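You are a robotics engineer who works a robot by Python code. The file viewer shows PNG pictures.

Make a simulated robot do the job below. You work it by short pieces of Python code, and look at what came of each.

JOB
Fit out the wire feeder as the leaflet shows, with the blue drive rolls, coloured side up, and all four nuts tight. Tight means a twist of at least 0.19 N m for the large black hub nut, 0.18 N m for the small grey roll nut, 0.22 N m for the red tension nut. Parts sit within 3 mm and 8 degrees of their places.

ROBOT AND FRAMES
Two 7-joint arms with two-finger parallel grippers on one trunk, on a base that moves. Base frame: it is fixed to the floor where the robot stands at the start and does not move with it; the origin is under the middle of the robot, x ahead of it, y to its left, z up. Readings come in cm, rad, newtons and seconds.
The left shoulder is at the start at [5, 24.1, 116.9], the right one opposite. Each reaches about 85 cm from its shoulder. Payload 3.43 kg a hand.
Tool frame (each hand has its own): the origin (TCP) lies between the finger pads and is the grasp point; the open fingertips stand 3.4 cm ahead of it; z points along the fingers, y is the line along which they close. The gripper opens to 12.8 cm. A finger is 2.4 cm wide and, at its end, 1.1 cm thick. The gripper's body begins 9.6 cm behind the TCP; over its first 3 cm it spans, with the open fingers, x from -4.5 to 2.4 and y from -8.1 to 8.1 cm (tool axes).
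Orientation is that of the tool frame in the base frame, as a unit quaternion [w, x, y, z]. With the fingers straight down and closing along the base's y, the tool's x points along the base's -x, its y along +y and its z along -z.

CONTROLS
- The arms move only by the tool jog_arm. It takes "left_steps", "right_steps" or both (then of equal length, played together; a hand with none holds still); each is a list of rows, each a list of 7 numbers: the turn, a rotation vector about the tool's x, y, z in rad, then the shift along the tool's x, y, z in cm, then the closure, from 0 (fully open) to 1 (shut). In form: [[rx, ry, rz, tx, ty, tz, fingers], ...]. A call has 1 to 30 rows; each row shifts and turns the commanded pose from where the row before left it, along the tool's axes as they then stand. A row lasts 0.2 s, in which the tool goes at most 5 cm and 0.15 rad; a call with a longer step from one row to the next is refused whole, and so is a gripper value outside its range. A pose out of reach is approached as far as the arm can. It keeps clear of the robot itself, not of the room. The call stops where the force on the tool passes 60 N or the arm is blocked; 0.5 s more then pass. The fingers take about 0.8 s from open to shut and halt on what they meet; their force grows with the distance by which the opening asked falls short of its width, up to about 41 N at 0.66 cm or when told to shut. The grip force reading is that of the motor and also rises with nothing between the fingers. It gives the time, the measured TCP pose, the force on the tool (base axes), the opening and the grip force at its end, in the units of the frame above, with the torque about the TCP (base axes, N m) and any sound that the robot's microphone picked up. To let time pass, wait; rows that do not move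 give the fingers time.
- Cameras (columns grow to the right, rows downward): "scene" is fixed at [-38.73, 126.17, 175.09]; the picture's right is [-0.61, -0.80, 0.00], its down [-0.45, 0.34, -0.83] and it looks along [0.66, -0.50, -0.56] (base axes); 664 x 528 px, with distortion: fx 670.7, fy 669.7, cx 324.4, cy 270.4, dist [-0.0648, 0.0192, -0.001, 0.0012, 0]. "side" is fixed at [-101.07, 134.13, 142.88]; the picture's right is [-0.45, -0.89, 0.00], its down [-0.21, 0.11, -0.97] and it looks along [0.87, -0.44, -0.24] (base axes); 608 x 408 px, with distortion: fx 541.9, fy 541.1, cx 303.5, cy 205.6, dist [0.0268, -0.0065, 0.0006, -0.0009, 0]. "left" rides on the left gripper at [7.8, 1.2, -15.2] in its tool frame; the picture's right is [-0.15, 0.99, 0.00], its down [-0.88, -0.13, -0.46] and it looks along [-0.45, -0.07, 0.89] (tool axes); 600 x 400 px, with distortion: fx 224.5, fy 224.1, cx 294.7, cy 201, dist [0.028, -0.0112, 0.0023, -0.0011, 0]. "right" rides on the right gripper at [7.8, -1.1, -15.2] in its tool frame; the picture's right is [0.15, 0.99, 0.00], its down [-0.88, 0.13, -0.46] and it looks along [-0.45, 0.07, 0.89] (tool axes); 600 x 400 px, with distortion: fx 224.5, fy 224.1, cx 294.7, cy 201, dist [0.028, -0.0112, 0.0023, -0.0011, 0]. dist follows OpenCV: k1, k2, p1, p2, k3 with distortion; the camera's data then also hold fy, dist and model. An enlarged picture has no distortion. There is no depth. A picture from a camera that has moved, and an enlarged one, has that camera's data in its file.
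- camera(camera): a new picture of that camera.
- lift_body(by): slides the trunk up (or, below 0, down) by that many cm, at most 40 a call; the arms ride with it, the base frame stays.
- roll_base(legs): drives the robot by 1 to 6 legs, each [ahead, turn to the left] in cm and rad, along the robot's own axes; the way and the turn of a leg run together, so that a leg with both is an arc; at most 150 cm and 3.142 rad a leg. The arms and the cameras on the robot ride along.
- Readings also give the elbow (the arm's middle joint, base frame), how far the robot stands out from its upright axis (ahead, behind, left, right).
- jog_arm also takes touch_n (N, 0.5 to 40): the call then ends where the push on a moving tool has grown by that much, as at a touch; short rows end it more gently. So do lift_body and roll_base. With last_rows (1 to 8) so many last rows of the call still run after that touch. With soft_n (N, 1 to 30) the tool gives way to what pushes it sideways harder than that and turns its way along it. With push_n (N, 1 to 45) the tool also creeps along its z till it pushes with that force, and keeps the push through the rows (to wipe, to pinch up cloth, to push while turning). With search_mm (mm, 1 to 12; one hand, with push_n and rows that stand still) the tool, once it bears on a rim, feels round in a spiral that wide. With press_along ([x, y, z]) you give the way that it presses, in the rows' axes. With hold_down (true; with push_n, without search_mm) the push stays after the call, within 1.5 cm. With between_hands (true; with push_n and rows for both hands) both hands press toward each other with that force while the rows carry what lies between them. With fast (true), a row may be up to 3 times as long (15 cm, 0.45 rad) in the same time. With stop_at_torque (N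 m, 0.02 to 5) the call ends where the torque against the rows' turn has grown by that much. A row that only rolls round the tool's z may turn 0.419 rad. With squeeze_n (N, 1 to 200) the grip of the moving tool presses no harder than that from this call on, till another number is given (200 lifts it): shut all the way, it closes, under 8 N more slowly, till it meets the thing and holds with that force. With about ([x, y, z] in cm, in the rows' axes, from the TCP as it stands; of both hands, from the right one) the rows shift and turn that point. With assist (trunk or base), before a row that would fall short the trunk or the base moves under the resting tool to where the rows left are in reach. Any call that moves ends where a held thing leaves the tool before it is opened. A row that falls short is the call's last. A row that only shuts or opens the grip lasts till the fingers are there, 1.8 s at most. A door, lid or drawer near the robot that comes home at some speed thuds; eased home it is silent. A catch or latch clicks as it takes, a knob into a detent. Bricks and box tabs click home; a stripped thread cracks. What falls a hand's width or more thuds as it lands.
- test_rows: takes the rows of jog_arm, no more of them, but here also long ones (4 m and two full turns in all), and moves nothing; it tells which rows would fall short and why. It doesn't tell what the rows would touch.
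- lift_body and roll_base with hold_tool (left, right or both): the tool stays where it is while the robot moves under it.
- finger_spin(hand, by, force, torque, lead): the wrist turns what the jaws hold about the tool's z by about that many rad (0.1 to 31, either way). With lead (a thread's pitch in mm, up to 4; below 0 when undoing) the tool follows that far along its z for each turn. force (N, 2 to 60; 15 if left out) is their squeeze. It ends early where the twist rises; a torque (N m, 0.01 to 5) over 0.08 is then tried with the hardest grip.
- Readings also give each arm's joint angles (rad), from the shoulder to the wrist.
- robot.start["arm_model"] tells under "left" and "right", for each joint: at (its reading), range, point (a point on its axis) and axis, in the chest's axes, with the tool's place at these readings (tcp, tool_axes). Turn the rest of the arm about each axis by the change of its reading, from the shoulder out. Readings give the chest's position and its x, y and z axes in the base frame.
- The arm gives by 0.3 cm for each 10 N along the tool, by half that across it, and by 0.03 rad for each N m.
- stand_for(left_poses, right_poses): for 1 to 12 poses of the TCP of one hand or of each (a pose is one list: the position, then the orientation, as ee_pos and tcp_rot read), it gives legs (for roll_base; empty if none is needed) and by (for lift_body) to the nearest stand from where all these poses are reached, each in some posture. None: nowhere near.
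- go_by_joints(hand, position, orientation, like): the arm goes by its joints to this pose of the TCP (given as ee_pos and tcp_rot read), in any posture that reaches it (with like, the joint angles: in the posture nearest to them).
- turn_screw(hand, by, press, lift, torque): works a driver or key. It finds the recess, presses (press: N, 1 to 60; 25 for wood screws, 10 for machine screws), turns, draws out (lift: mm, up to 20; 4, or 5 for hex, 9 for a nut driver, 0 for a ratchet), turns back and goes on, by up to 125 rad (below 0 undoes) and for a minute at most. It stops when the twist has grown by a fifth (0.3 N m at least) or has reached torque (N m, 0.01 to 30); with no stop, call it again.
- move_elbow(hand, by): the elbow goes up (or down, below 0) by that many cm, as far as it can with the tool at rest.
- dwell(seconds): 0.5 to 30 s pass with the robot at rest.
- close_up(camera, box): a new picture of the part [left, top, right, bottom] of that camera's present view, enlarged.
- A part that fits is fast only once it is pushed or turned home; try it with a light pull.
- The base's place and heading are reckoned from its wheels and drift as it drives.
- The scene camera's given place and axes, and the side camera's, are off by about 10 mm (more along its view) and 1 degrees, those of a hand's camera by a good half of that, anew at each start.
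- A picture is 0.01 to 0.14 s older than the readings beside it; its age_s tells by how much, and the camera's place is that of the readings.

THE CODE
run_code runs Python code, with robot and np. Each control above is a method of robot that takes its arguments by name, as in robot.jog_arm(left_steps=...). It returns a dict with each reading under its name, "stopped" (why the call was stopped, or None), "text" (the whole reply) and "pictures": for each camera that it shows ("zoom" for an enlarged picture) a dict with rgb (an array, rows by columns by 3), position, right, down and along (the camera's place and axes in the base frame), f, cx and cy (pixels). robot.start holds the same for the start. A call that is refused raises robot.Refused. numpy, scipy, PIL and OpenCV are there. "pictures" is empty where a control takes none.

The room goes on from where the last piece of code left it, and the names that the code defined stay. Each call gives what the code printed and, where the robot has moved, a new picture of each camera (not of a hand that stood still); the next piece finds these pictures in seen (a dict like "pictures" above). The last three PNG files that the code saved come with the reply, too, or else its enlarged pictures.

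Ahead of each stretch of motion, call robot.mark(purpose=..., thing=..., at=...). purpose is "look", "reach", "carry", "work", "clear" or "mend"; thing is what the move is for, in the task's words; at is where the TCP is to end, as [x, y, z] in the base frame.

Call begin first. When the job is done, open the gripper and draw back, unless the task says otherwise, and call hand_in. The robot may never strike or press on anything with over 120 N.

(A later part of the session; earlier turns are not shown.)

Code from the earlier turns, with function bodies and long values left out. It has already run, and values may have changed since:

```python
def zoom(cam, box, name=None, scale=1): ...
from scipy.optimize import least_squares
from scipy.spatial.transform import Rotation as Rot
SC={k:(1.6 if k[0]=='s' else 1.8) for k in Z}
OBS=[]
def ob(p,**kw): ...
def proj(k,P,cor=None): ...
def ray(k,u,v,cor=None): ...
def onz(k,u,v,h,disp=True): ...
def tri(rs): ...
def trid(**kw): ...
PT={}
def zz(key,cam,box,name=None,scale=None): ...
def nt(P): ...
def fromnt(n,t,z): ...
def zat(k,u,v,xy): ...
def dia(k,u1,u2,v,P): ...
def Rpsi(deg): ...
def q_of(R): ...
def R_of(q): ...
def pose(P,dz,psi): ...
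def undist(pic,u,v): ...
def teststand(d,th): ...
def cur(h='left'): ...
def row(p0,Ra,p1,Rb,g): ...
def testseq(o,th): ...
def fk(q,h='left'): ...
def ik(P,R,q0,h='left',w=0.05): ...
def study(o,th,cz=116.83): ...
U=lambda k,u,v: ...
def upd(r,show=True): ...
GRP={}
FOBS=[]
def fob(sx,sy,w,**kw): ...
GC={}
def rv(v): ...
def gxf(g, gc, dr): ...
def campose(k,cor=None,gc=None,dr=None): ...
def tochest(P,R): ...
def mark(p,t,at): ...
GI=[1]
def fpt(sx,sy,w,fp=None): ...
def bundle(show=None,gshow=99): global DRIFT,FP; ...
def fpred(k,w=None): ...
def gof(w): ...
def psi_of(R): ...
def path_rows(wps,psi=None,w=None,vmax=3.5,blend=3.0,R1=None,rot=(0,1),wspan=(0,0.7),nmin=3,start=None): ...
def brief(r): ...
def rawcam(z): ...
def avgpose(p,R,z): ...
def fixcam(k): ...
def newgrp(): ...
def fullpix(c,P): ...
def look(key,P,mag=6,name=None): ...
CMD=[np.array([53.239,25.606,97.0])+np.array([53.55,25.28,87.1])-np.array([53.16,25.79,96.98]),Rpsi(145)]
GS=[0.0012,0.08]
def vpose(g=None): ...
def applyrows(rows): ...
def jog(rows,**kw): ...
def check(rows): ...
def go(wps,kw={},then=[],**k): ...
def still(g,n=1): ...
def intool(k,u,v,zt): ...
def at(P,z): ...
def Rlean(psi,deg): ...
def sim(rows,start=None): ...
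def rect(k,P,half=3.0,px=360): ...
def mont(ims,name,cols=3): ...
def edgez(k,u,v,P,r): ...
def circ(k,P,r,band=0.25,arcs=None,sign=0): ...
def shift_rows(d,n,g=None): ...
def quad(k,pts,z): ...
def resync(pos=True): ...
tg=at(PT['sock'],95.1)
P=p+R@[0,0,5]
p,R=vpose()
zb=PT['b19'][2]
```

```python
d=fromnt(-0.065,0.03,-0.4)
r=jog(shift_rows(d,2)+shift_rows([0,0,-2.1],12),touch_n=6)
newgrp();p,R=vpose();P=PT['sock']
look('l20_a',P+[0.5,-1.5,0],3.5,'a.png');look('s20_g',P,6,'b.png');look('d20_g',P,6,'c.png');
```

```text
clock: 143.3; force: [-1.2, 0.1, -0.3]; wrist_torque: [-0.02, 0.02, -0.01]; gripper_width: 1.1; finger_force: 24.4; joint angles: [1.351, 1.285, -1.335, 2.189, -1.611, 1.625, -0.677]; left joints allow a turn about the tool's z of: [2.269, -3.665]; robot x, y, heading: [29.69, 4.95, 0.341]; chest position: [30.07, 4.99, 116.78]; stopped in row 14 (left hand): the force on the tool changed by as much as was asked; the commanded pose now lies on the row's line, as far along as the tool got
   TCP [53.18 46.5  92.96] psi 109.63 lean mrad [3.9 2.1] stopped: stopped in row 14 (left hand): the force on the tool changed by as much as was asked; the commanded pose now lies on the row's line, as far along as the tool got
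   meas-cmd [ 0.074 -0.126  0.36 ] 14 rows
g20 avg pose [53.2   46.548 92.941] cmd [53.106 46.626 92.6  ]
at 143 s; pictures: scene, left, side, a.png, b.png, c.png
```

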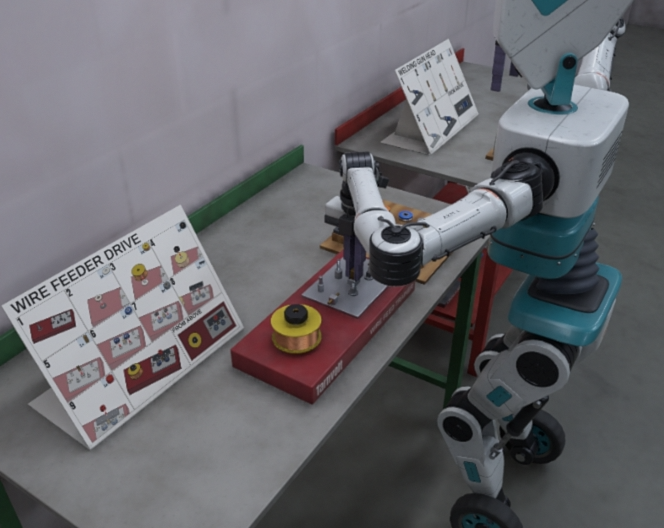

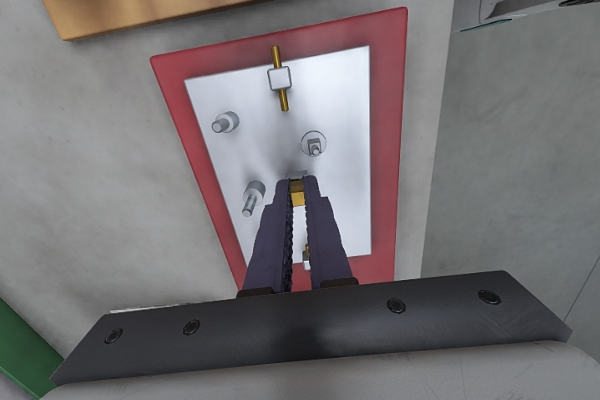

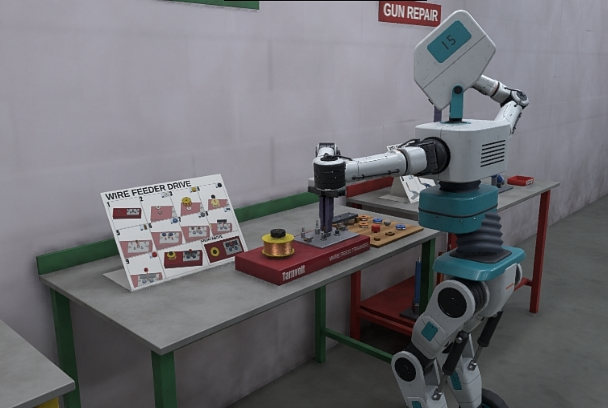

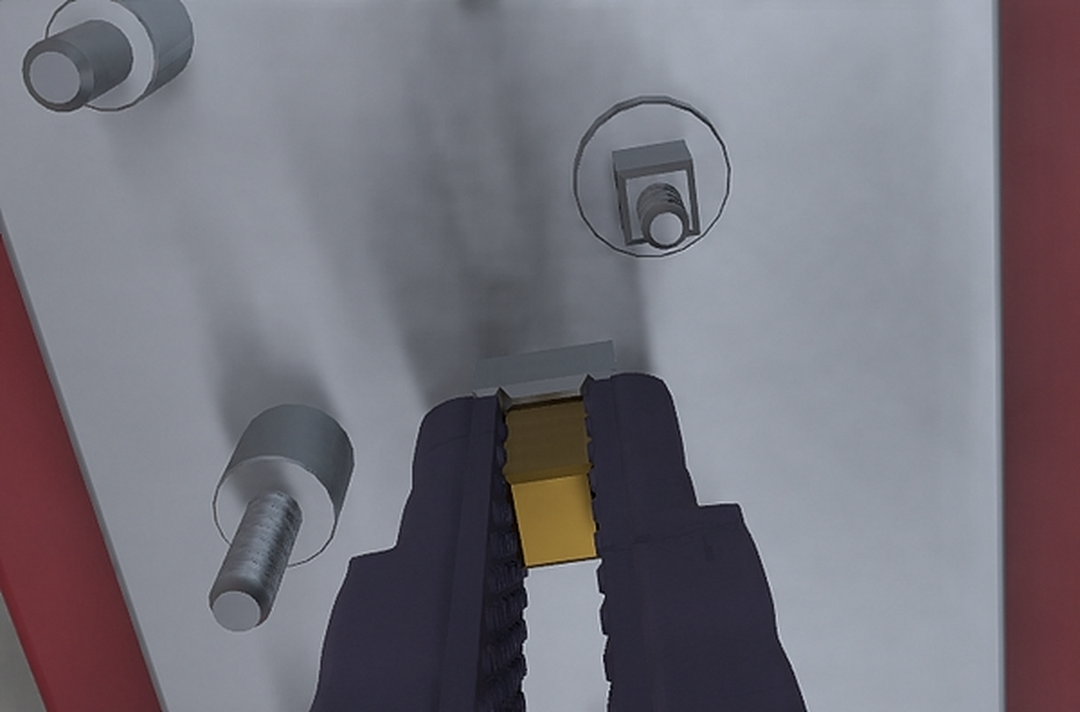

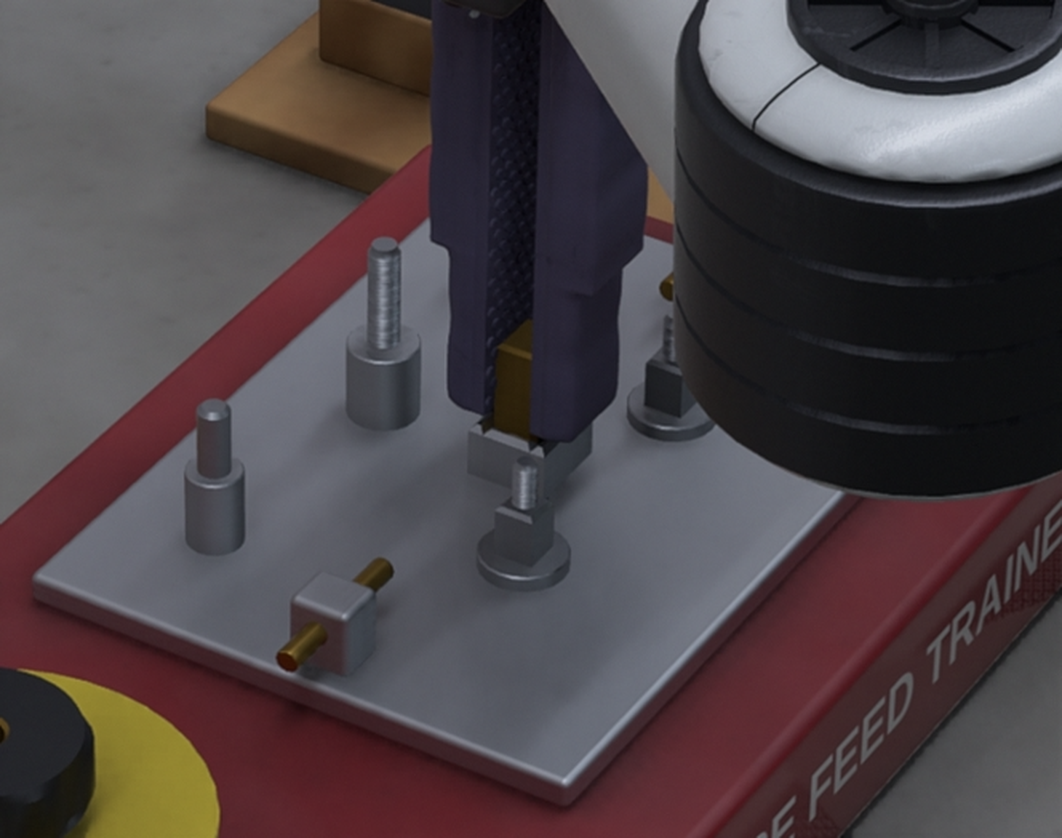

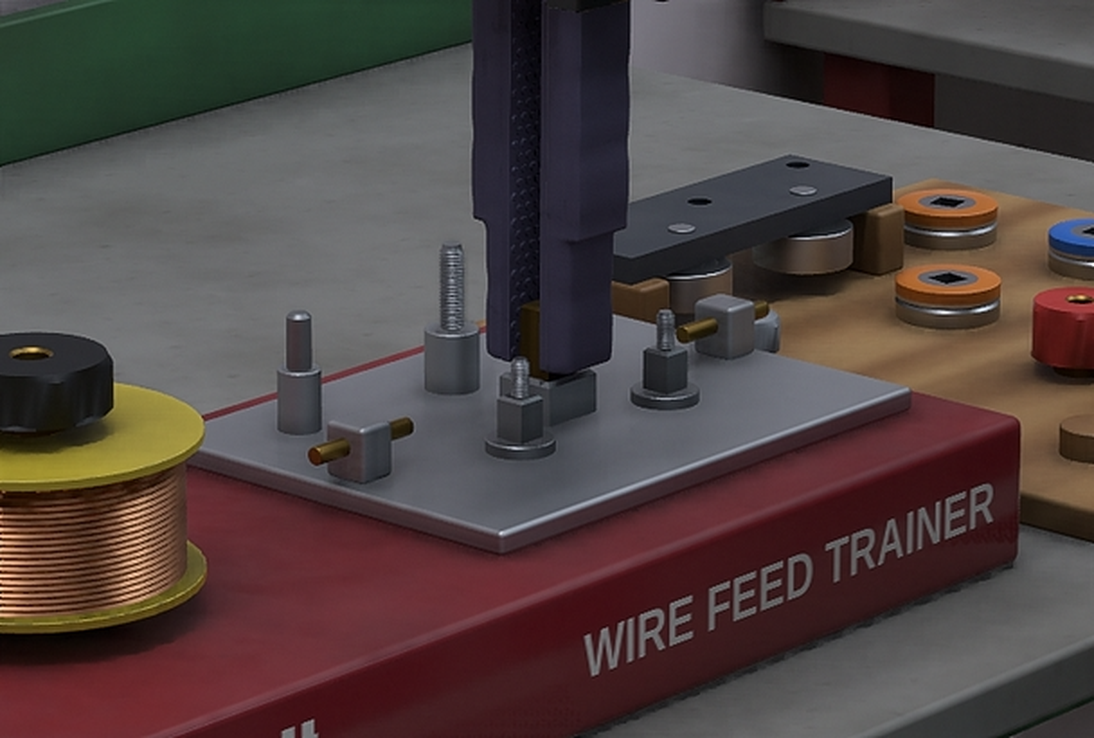

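```python
ob('shR',l20_a=(665.5,229));ob('postR',l20_a=(55,77));ob('postM',l20_a=(236.5,610.5))
def pnp(g=None):
    g=g or 'g%d'%GI[0]
    O=[o for o in OBS if GRP.get(o[1])==g and o[1][0]=='l' and o[0] in PT]; F=[o for o in FOBS if GRP[o[3]]==g and o[3][0]!='l']
    def res(x):
        GC[g]=x; r=[x[:3]/GS[0],x[3:]/0.1]
        for n,k,u,v in O:
            c,R,z=campose(k); r.append((proj(k,PT[n])-[u,v])/np.hypot(.5,.012*z['f']/((PT[n]-c)@R[:,2])))
        for sx,sy,w,k,u,v in F:
            p,R=vpose(g); r.append((proj(k,p+R@fpt(sx,sy,w))-[u,v])/1.1)
        return np.concatenate(r)
    s=least_squares(res,np.zeros(6),x_scale='jac'); GC[g]=s.x; print('pnp',len(O),len(F),s.x[:3]*1000,s.x[3:],'maxres',abs(s.fun[6:]).max().round(2),'tcp',vpose(g)[0],'true-cmd',vpose(g)[0]-CMD[0])
pnp(); CMD[0][2]=vpose()[0][2]-0.02
mark('clear','brass guide',at(CMD[0],97))
jog(still(gof(2.4),1))
tg=at(PT['blue2'],89.6)
mark('reach','blue drive roll',at(PT['blue2'],86.85))
go([at(CMD[0],98.5),at(tg,96),tg],psi=138.4,w=5.2,wspan=(0.15,0.8),rot=(0.15,0.8),vmax=4.5,blend=2.5)
newgrp()
look('l21_a',PT['blue2'],2.6,'a.png');look('d21_p',PT['sock'],6,'b.png')
for k,n in(('l21_a','blue2'),('l21_a','grey1'),('l21_a','or2')): print(n,(proj(k,PT[n])+.5)*SC[k])
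```

```text
pnp 3 0 [ 0.056 -0.102  0.173] [-0.012  0.015  0.024] maxres 0.63 tcp [53.188 46.563 92.966] true-cmd [ 0.082 -0.063  0.366]
clock: 144.1; force: [-0.5, -0.6, 0.0]; mean force: [-0.07, 0.01, 0.54]; wrist_torque: [-0.02, 0.03, 0.04]; gripper_width: 2.4; finger_force: 0.0; joint angles: [1.351, 1.285, -1.335, 2.189, -1.611, 1.625, -0.677]; left joints allow a turn about the tool's z of: [2.269, -3.665]; robot x, y, heading: [29.69, 4.95, 0.341]; chest position: [30.08, 5.0, 116.78]
   TCP [53.18 46.49 92.96] psi 109.63 lean mrad [3.9 2.1] stopped: None
   meas-cmd [ 0.074 -0.136  0.014] 1 rows
clock: 147.4; force: [0.4, -0.2, -0.2]; wrist_torque: [0.0, -0.02, 0.03]; gripper_width: 5.14; finger_force: 0.1; joint angles: [1.428, -0.009, -1.513, 1.424, -1.726, 1.609, 0.347]; left joints allow a turn about the tool's z of: [3.316, -2.793]; robot x, y, heading: [29.69, 4.95, 0.341]; chest position: [30.08, 5.01, 116.77]
   TCP [72.2  12.25 89.76] psi 138.06 lean mrad [2.1 5.6] stopped: None
   meas-cmd [ 0.085 -0.161  0.16 ] 15 rows
g21 avg pose [72.197 12.275 89.684] cmd [72.115 12.411 89.6  ]
blue2 [541.514 357.761]
grey1 [760.299 482.36 ]
or2 [213.91  272.542]
at 147 s; pictures: scene, left, side, a.png, b.png
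```

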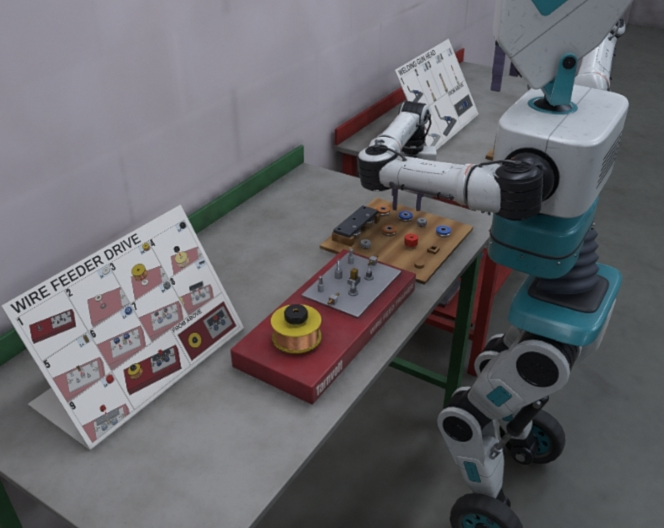

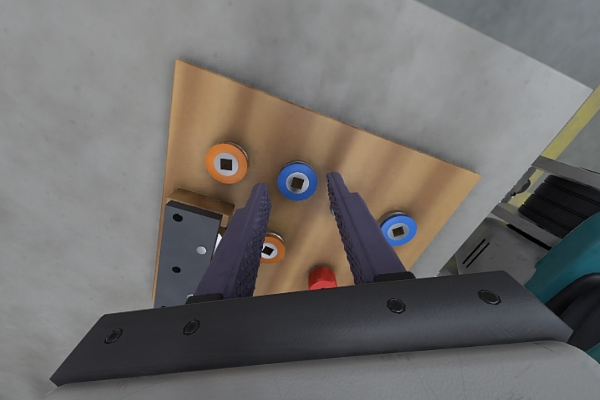

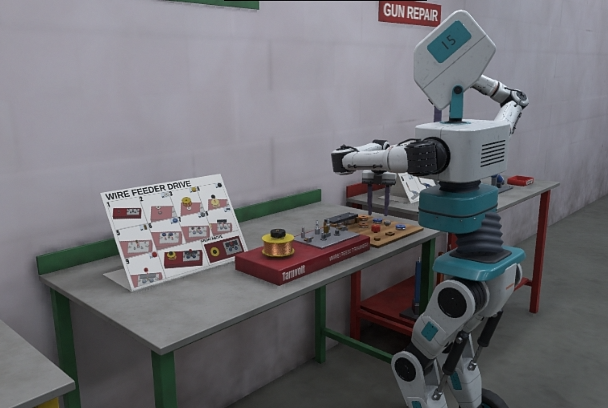

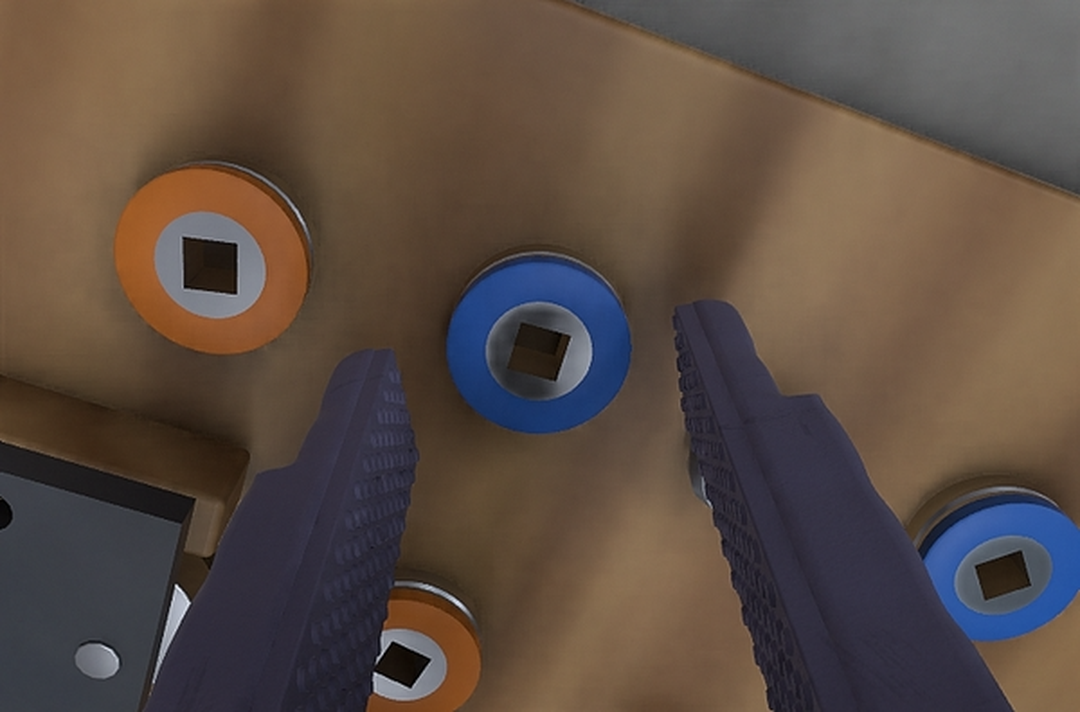

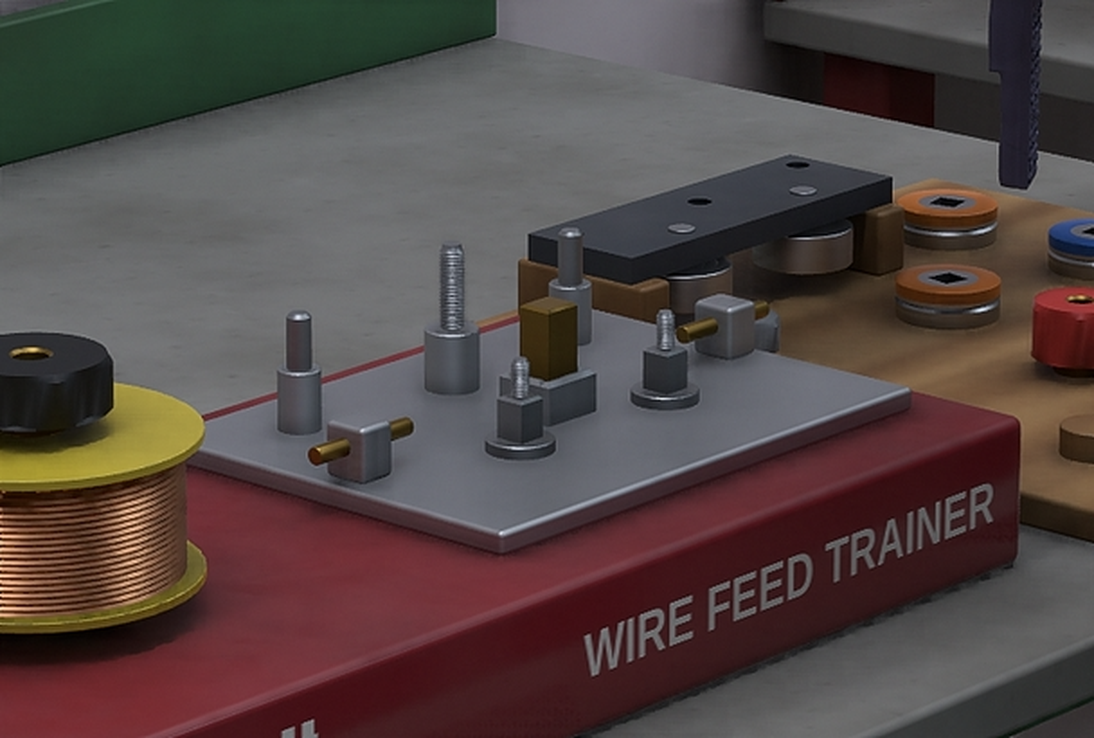

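```python
print('guide top',zat('d21_p',549,302,PT['sock']))
ob('blue2',l21_a=(539,352));ob('or2',l21_a=(210.5,266));ob('blue1',l21_a=(1003,575.5));ob('rivR',l21_a=(97.5,659.5));ob('or1',l21_a=(402.5,665))
pnp(); p,R=vpose(); d=at(PT['blue2'],86.85)-p; assert np.hypot(*d[:2])<0.4
go([CMD[0]+d],vmax=1.2,w=4.7,then=still(1),kw=dict(squeeze_n=25))
newgrp()
look('l22_a',PT['blue2']+[1,1,0],3.2,'a.png');
```

```text
guide top 91.39741987661682
pnp 5 0 [ 0.115 -0.138  0.318] [-0.112  0.053  0.034] maxres 0.64 tcp [72.085 12.329 89.717] true-cmd [-0.03  -0.082  0.117]
clock: 149.5; force: [0.2, -0.3, 0.3]; wrist_torque: [-0.04, -0.02, 0.0]; gripper_width: 3.72; finger_force: 22.6; joint angles: [1.384, -0.009, -1.552, 1.407, -1.763, 1.562, 0.337]; left joints allow a turn about the tool's z of: [3.316, -2.793]; robot x, y, heading: [29.69, 4.95, 0.341]; chest position: [30.07, 5.0, 116.77]
   TCP [72.28 12.34 86.78] psi 137.91 lean mrad [1.4 3.7] stopped: None
   meas-cmd [ 0.134 -0.153  0.047] 5 rows
g22 avg pose [72.233 12.432 86.8  ] cmd [72.146 12.493 86.733]
at 150 s; pictures: scene, left, side, a.png
```

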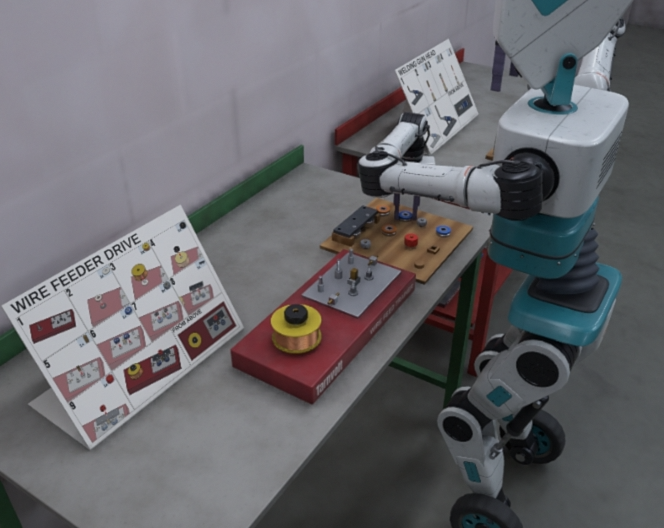

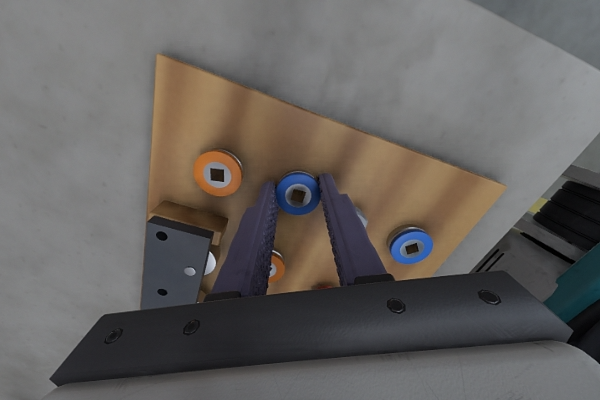

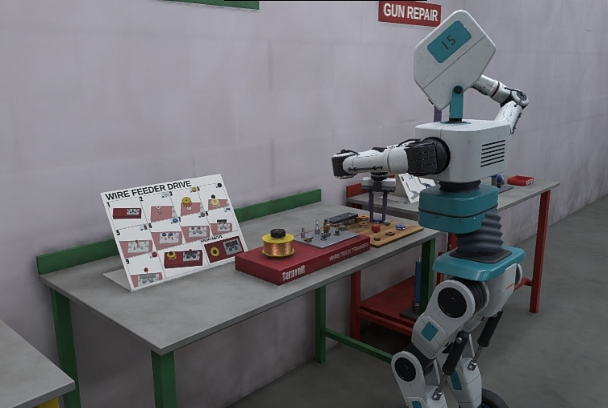

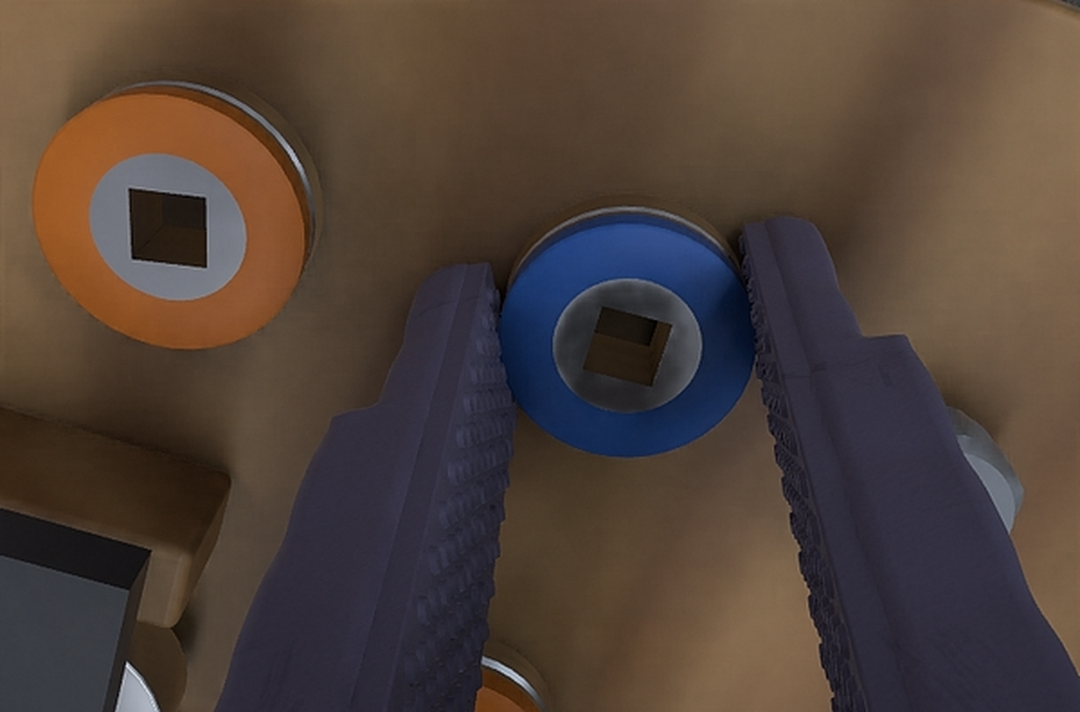

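```python
ob('or2',l22_a=(168.5,228.5));pnp()
c,a=quad('l22_a',[(602,306),(672,324),(653,386),(583,369)],PT['blue2'][2]); p,R=vpose(); print(R.T@(c-p))
psi=psi_of(R)-(a-19.7); print(psi)
tg=at(PT['shL'],94.8)-[0.06,-0.02,0]
mark('carry','blue drive roll',at(PT['shL'],91.85))
go([at(CMD[0],97),at(tg,99),tg],psi=psi+0.15,vmax=4.5,blend=3.5)
newgrp();p,R=vpose();P=p+R@[0,0,2.3]
look('l23_a',P+[2.5,-2,0],2.6,'a.png');look('s23_g',P,6,'b.png');look('d23_g',P,6,'c.png');
for k,n in(('l23_a','shR'),('l23_a','postL'),('l23_a','postM')): print(n,(proj(k,PT[n])+.5)*SC[k])
```

```text
pnp 1 0 [0.016 0.024 0.071] [-0.106  0.034  0.012] maxres 0.15 tcp [72.127 12.466 86.812] true-cmd [-0.019 -0.027  0.079]
l22_a centre [72.145 12.466 84.559] [ 72.124 -12.583  84.559] sides [1.058 1.05  1.08  1.059] angle 23.73
[ 0.015 -0.004  2.252]
133.9163002660728
clock: 153.3; force: [-0.7, -0.8, -1.0]; wrist_torque: [0.01, 0.01, 0.01]; gripper_width: 3.72; finger_force: 23.3; joint angles: [1.395, 1.424, -1.33, 2.218, -1.555, 1.637, -0.356]; left joints allow a turn about the tool's z of: [2.618, -3.316]; robot x, y, heading: [29.68, 4.95, 0.341]; chest position: [29.97, 5.07, 116.96]
   TCP [50.22 49.29 94.66] psi 134.1 lean mrad [2.6 1.1] stopped: None
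   meas-cmd [ 0.049  0.007 -0.14 ] 17 rows
g23 avg pose [50.281 49.179 94.693] cmd [50.171 49.283 94.8  ]
shR [704.832 117.427]
postL [224.63  557.861]
postM [290.208 249.171]
at 153 s; pictures: scene, left, side, a.png, b.png, c.png
```

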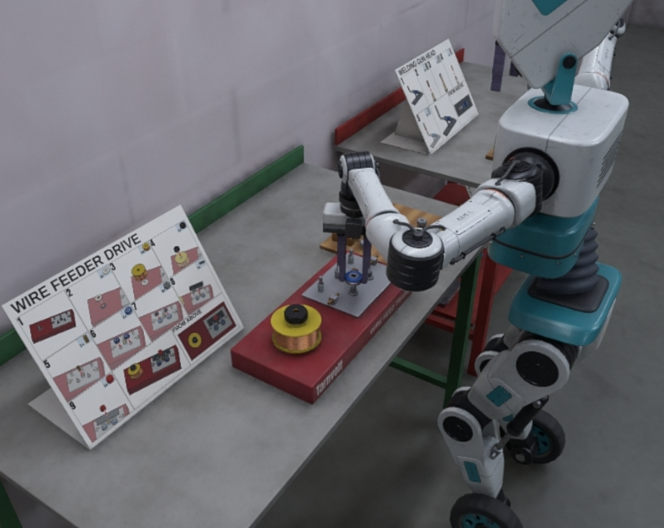

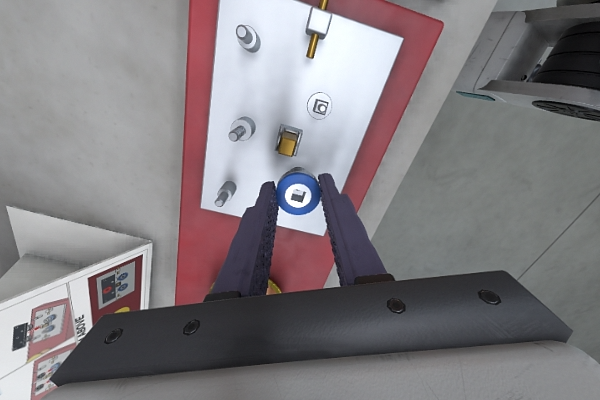

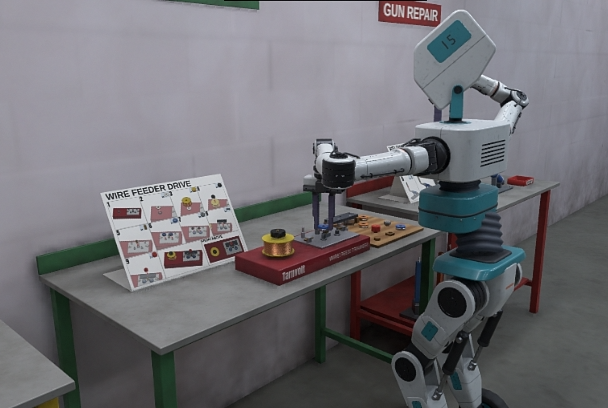

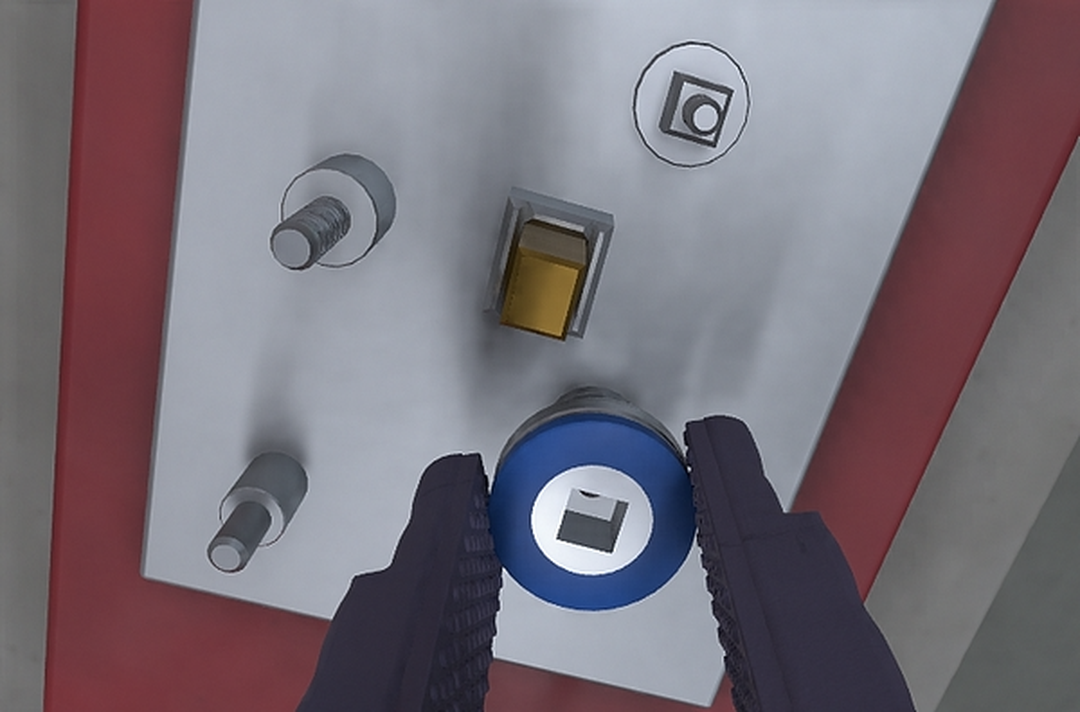

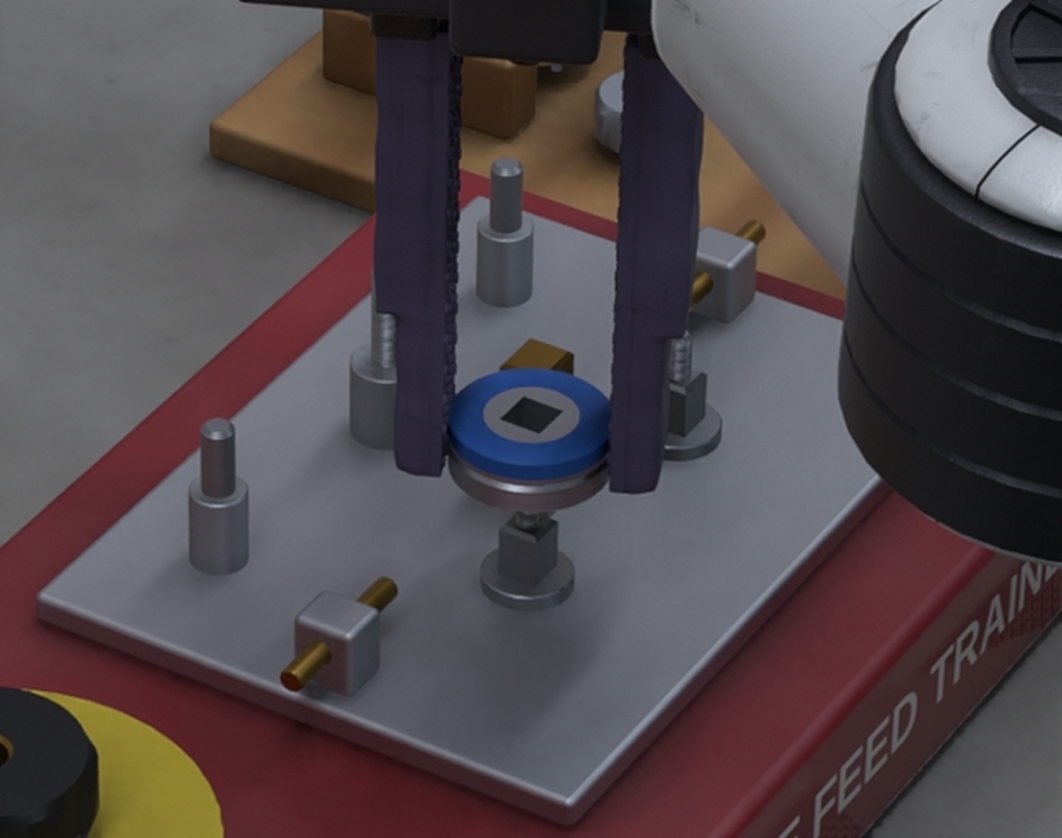

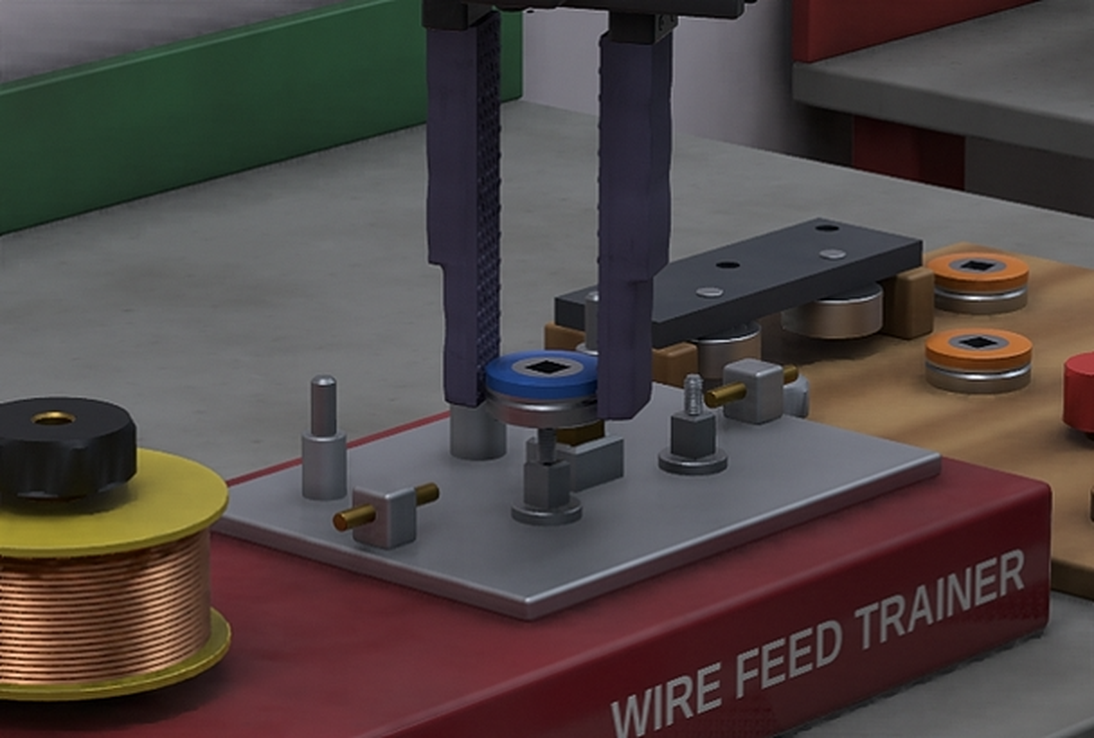

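```python
ob('shR',l23_a=(705.5,117));ob('postL',l23_a=(226,557.5));ob('postM',l23_a=(291,248));pnp()
W=trid(l23_a=(592.5,520.5),s23_g=(531,414.5),d23_g=(546,367.5)); print(W,PT['shL']-W)
c,a=quad('l23_a',[(572,488),(629,502),(613,553),(556,539)],W[2])
quad('l23_a',[(686,76),(734,90),(716,148),(670,134)],89.35)
d=PT['shL']-W; d[2]=-0.8; assert np.hypot(*d[:2])<0.25 and abs(a-19.7)<1
r=jog(shift_rows(d,2)+shift_rows([0,0,-2.4],12),touch_n=6)
newgrp();p,R=vpose();P=at(PT['shL'],89.6)
look('l24_a',P+[2.5,-2,0],2.5,'a.png');look('s24_g',P,6,'b.png');look('d24_g',P,6,'c.png');
```

```text
pnp 3 0 [-0.028 -0.053 -0.12 ] [0.007 0.015 0.013] maxres 0.43 tcp [50.289 49.195 94.706] true-cmd [ 0.117 -0.088 -0.094]
[50.323 49.205 92.449] [-0.091  0.058 -1.782]
l23_a centre [50.308 49.189 92.449] [63.945 29.352 92.449] sides [1.057 1.065 1.083 1.058] angle 19.66
l23_a centre [52.511 42.669 89.35 ] [63.821 22.471 89.35 ] sides [0.889 0.998 0.875 0.984] angle 19.97
clock: 156.9; force: [-0.8, 0.4, 0.6]; wrist_torque: [0.07, 0.01, -0.01]; gripper_width: 3.72; finger_force: 22.9; joint angles: [1.328, 1.428, -1.367, 2.218, -1.623, 1.56, -0.361]; left joints allow a turn about the tool's z of: [2.618, -3.316]; robot x, y, heading: [29.69, 4.95, 0.341]; chest position: [29.98, 5.06, 116.96]; stopped in row 14 (left hand): the force on the tool changed by as much as was asked; the commanded pose now lies on the row's line, as far along as the tool got
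   TCP [50.17 49.18 91.76] psi 134.1 lean mrad [2.3 5.5] stopped: stopped in row 14 (left hand): the force on the tool changed by as much as was asked; the commanded pose now lies on the row's line, as far along as the tool got
   meas-cmd [ 0.09  -0.161  0.16 ] 14 rows
g24 avg pose [50.182 49.279 91.829] cmd [50.08  49.341 91.6  ]
at 157 s; pictures: scene, left, side, a.png, b.png, c.png
```

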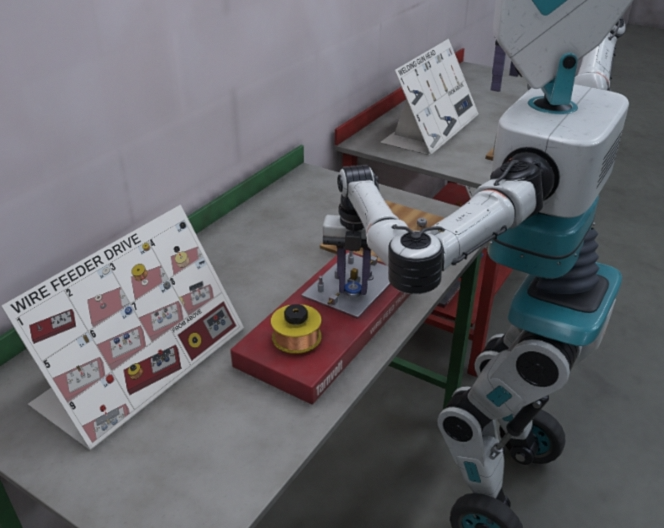

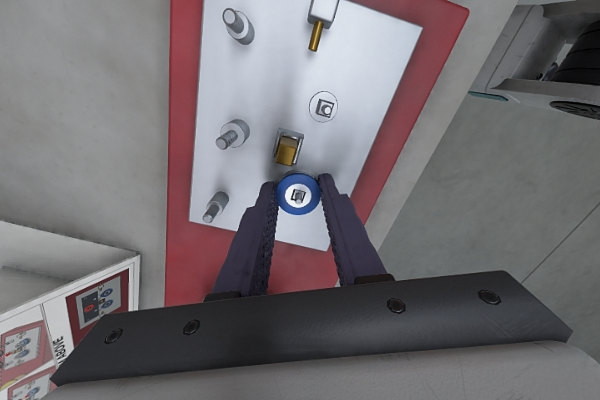

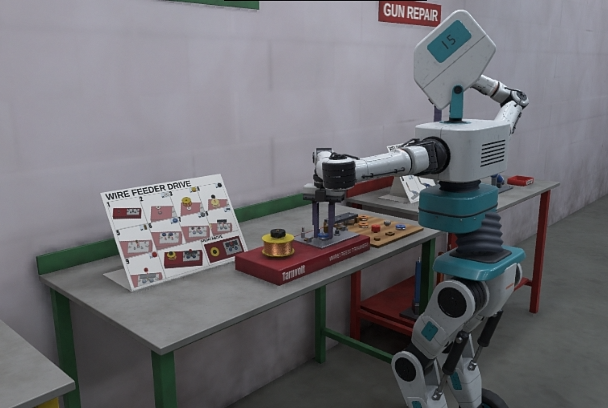

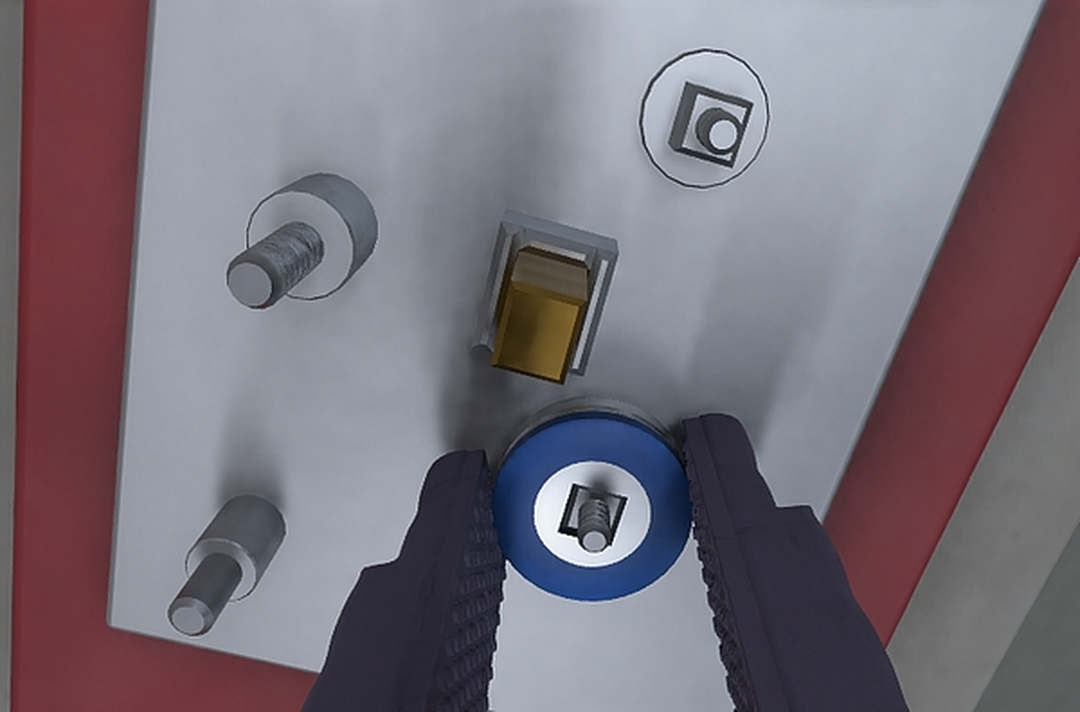

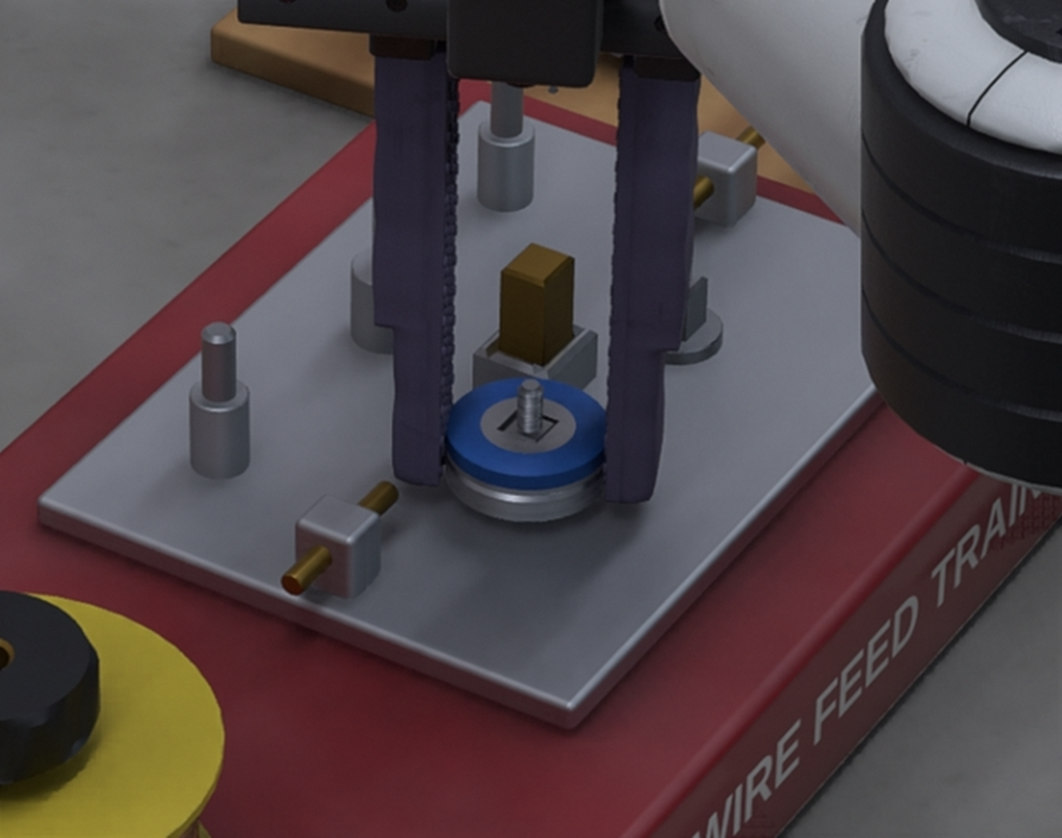

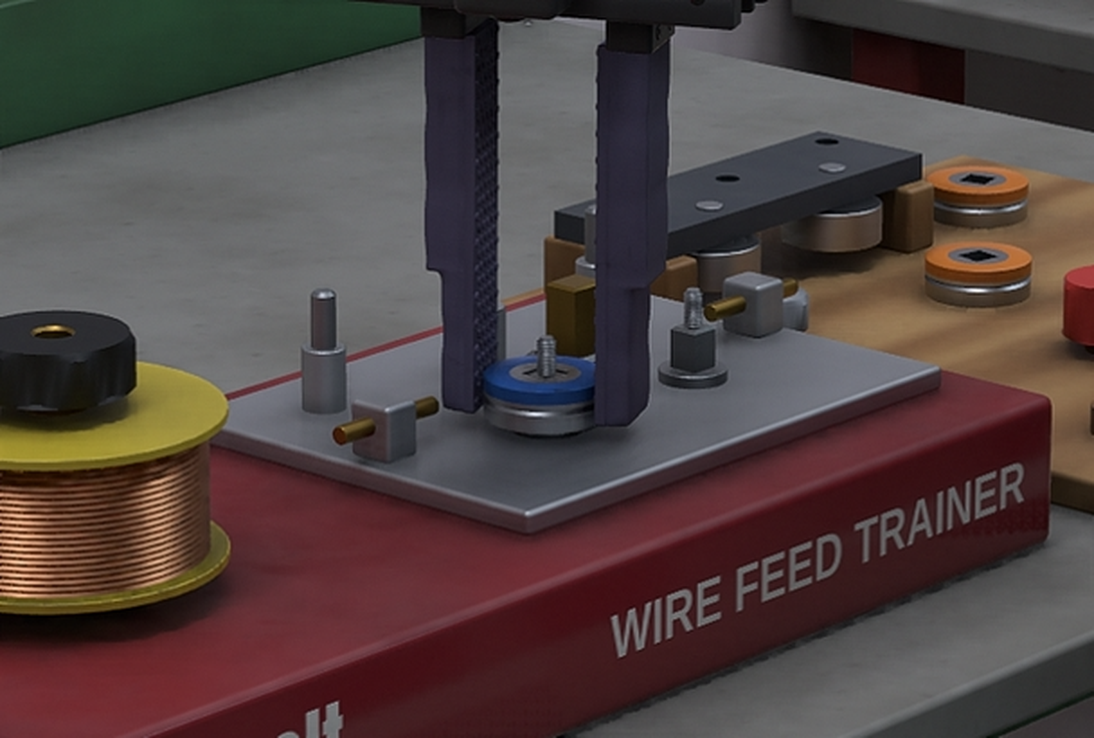

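```python
ob('shR',l24_a=(722.5,135));ob('postL',l24_a=(187,620));ob('postM',l24_a=(250,285));ob('shL',l24_a=(593.5,540));pnp()
CMD[0][2]=vpose()[0][2]+0.07
mark('clear','blue drive roll',at(CMD[0],97))
jog(still(gof(4.7),1))
tg=at(PT['blue1'],89.6)
mark('reach','second blue drive roll',at(PT['blue1'],86.85))
go([at(CMD[0],99),at(tg,96),tg],psi=143,w=5.2,wspan=(0.15,0.8),rot=(0.15,0.8),vmax=4.5,blend=2.5)
newgrp()
look('l25_a',PT['blue1']+[3,0,0],2.6,'a.png')
for k,n in(('l25_a','blue1'),('l25_a','grey1')): print(n,(proj(k,PT[n])+.5)*SC[k])
```

```text
pnp 4 0 [-0.217  0.171  0.193] [ 0.033 -0.    -0.005] maxres 0.95 tcp [50.216 49.279 91.824] true-cmd [ 0.136 -0.063  0.224]
clock: 157.4; force: [0.8, -0.4, -1.6]; mean force: [0.05, 0.24, -0.26]; wrist_torque: [-0.02, -0.05, 0.0]; gripper_width: 4.7; finger_force: 0.2; joint angles: [1.328, 1.428, -1.367, 2.218, -1.623, 1.56, -0.361]; left joints allow a turn about the tool's z of: [2.618, -3.316]; robot x, y, heading: [29.69, 4.95, 0.341]; chest position: [29.98, 5.06, 116.96]
   TCP [50.16 49.18 91.76] psi 134.1 lean mrad [2.3 5.5] stopped: None
   meas-cmd [ 0.08  -0.161 -0.134] 1 rows
clock: 160.9; force: [0.0, -0.3, 0.4]; wrist_torque: [-0.02, 0.01, 0.02]; gripper_width: 4.99; finger_force: 0.0; joint angles: [1.433, 0.047, -1.574, 1.881, -1.709, 1.606, 0.831]; left joints allow a turn about the tool's z of: [3.84, -2.269]; robot x, y, heading: [29.69, 4.95, 0.341]; chest position: [30.09, 5.0, 116.64]
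   TCP [60.22  9.76 89.53] psi 142.44 lean mrad [7.  1.9] stopped: None
   meas-cmd [-0.145 -0.193 -0.07 ] 16 rows
g25 avg pose [60.276  9.765 89.472] cmd [60.365  9.953 89.6  ]
blue1 [649.389 455.296]
grey1 [343.301 303.303]
at 161 s; pictures: scene, left, side, a.png
```

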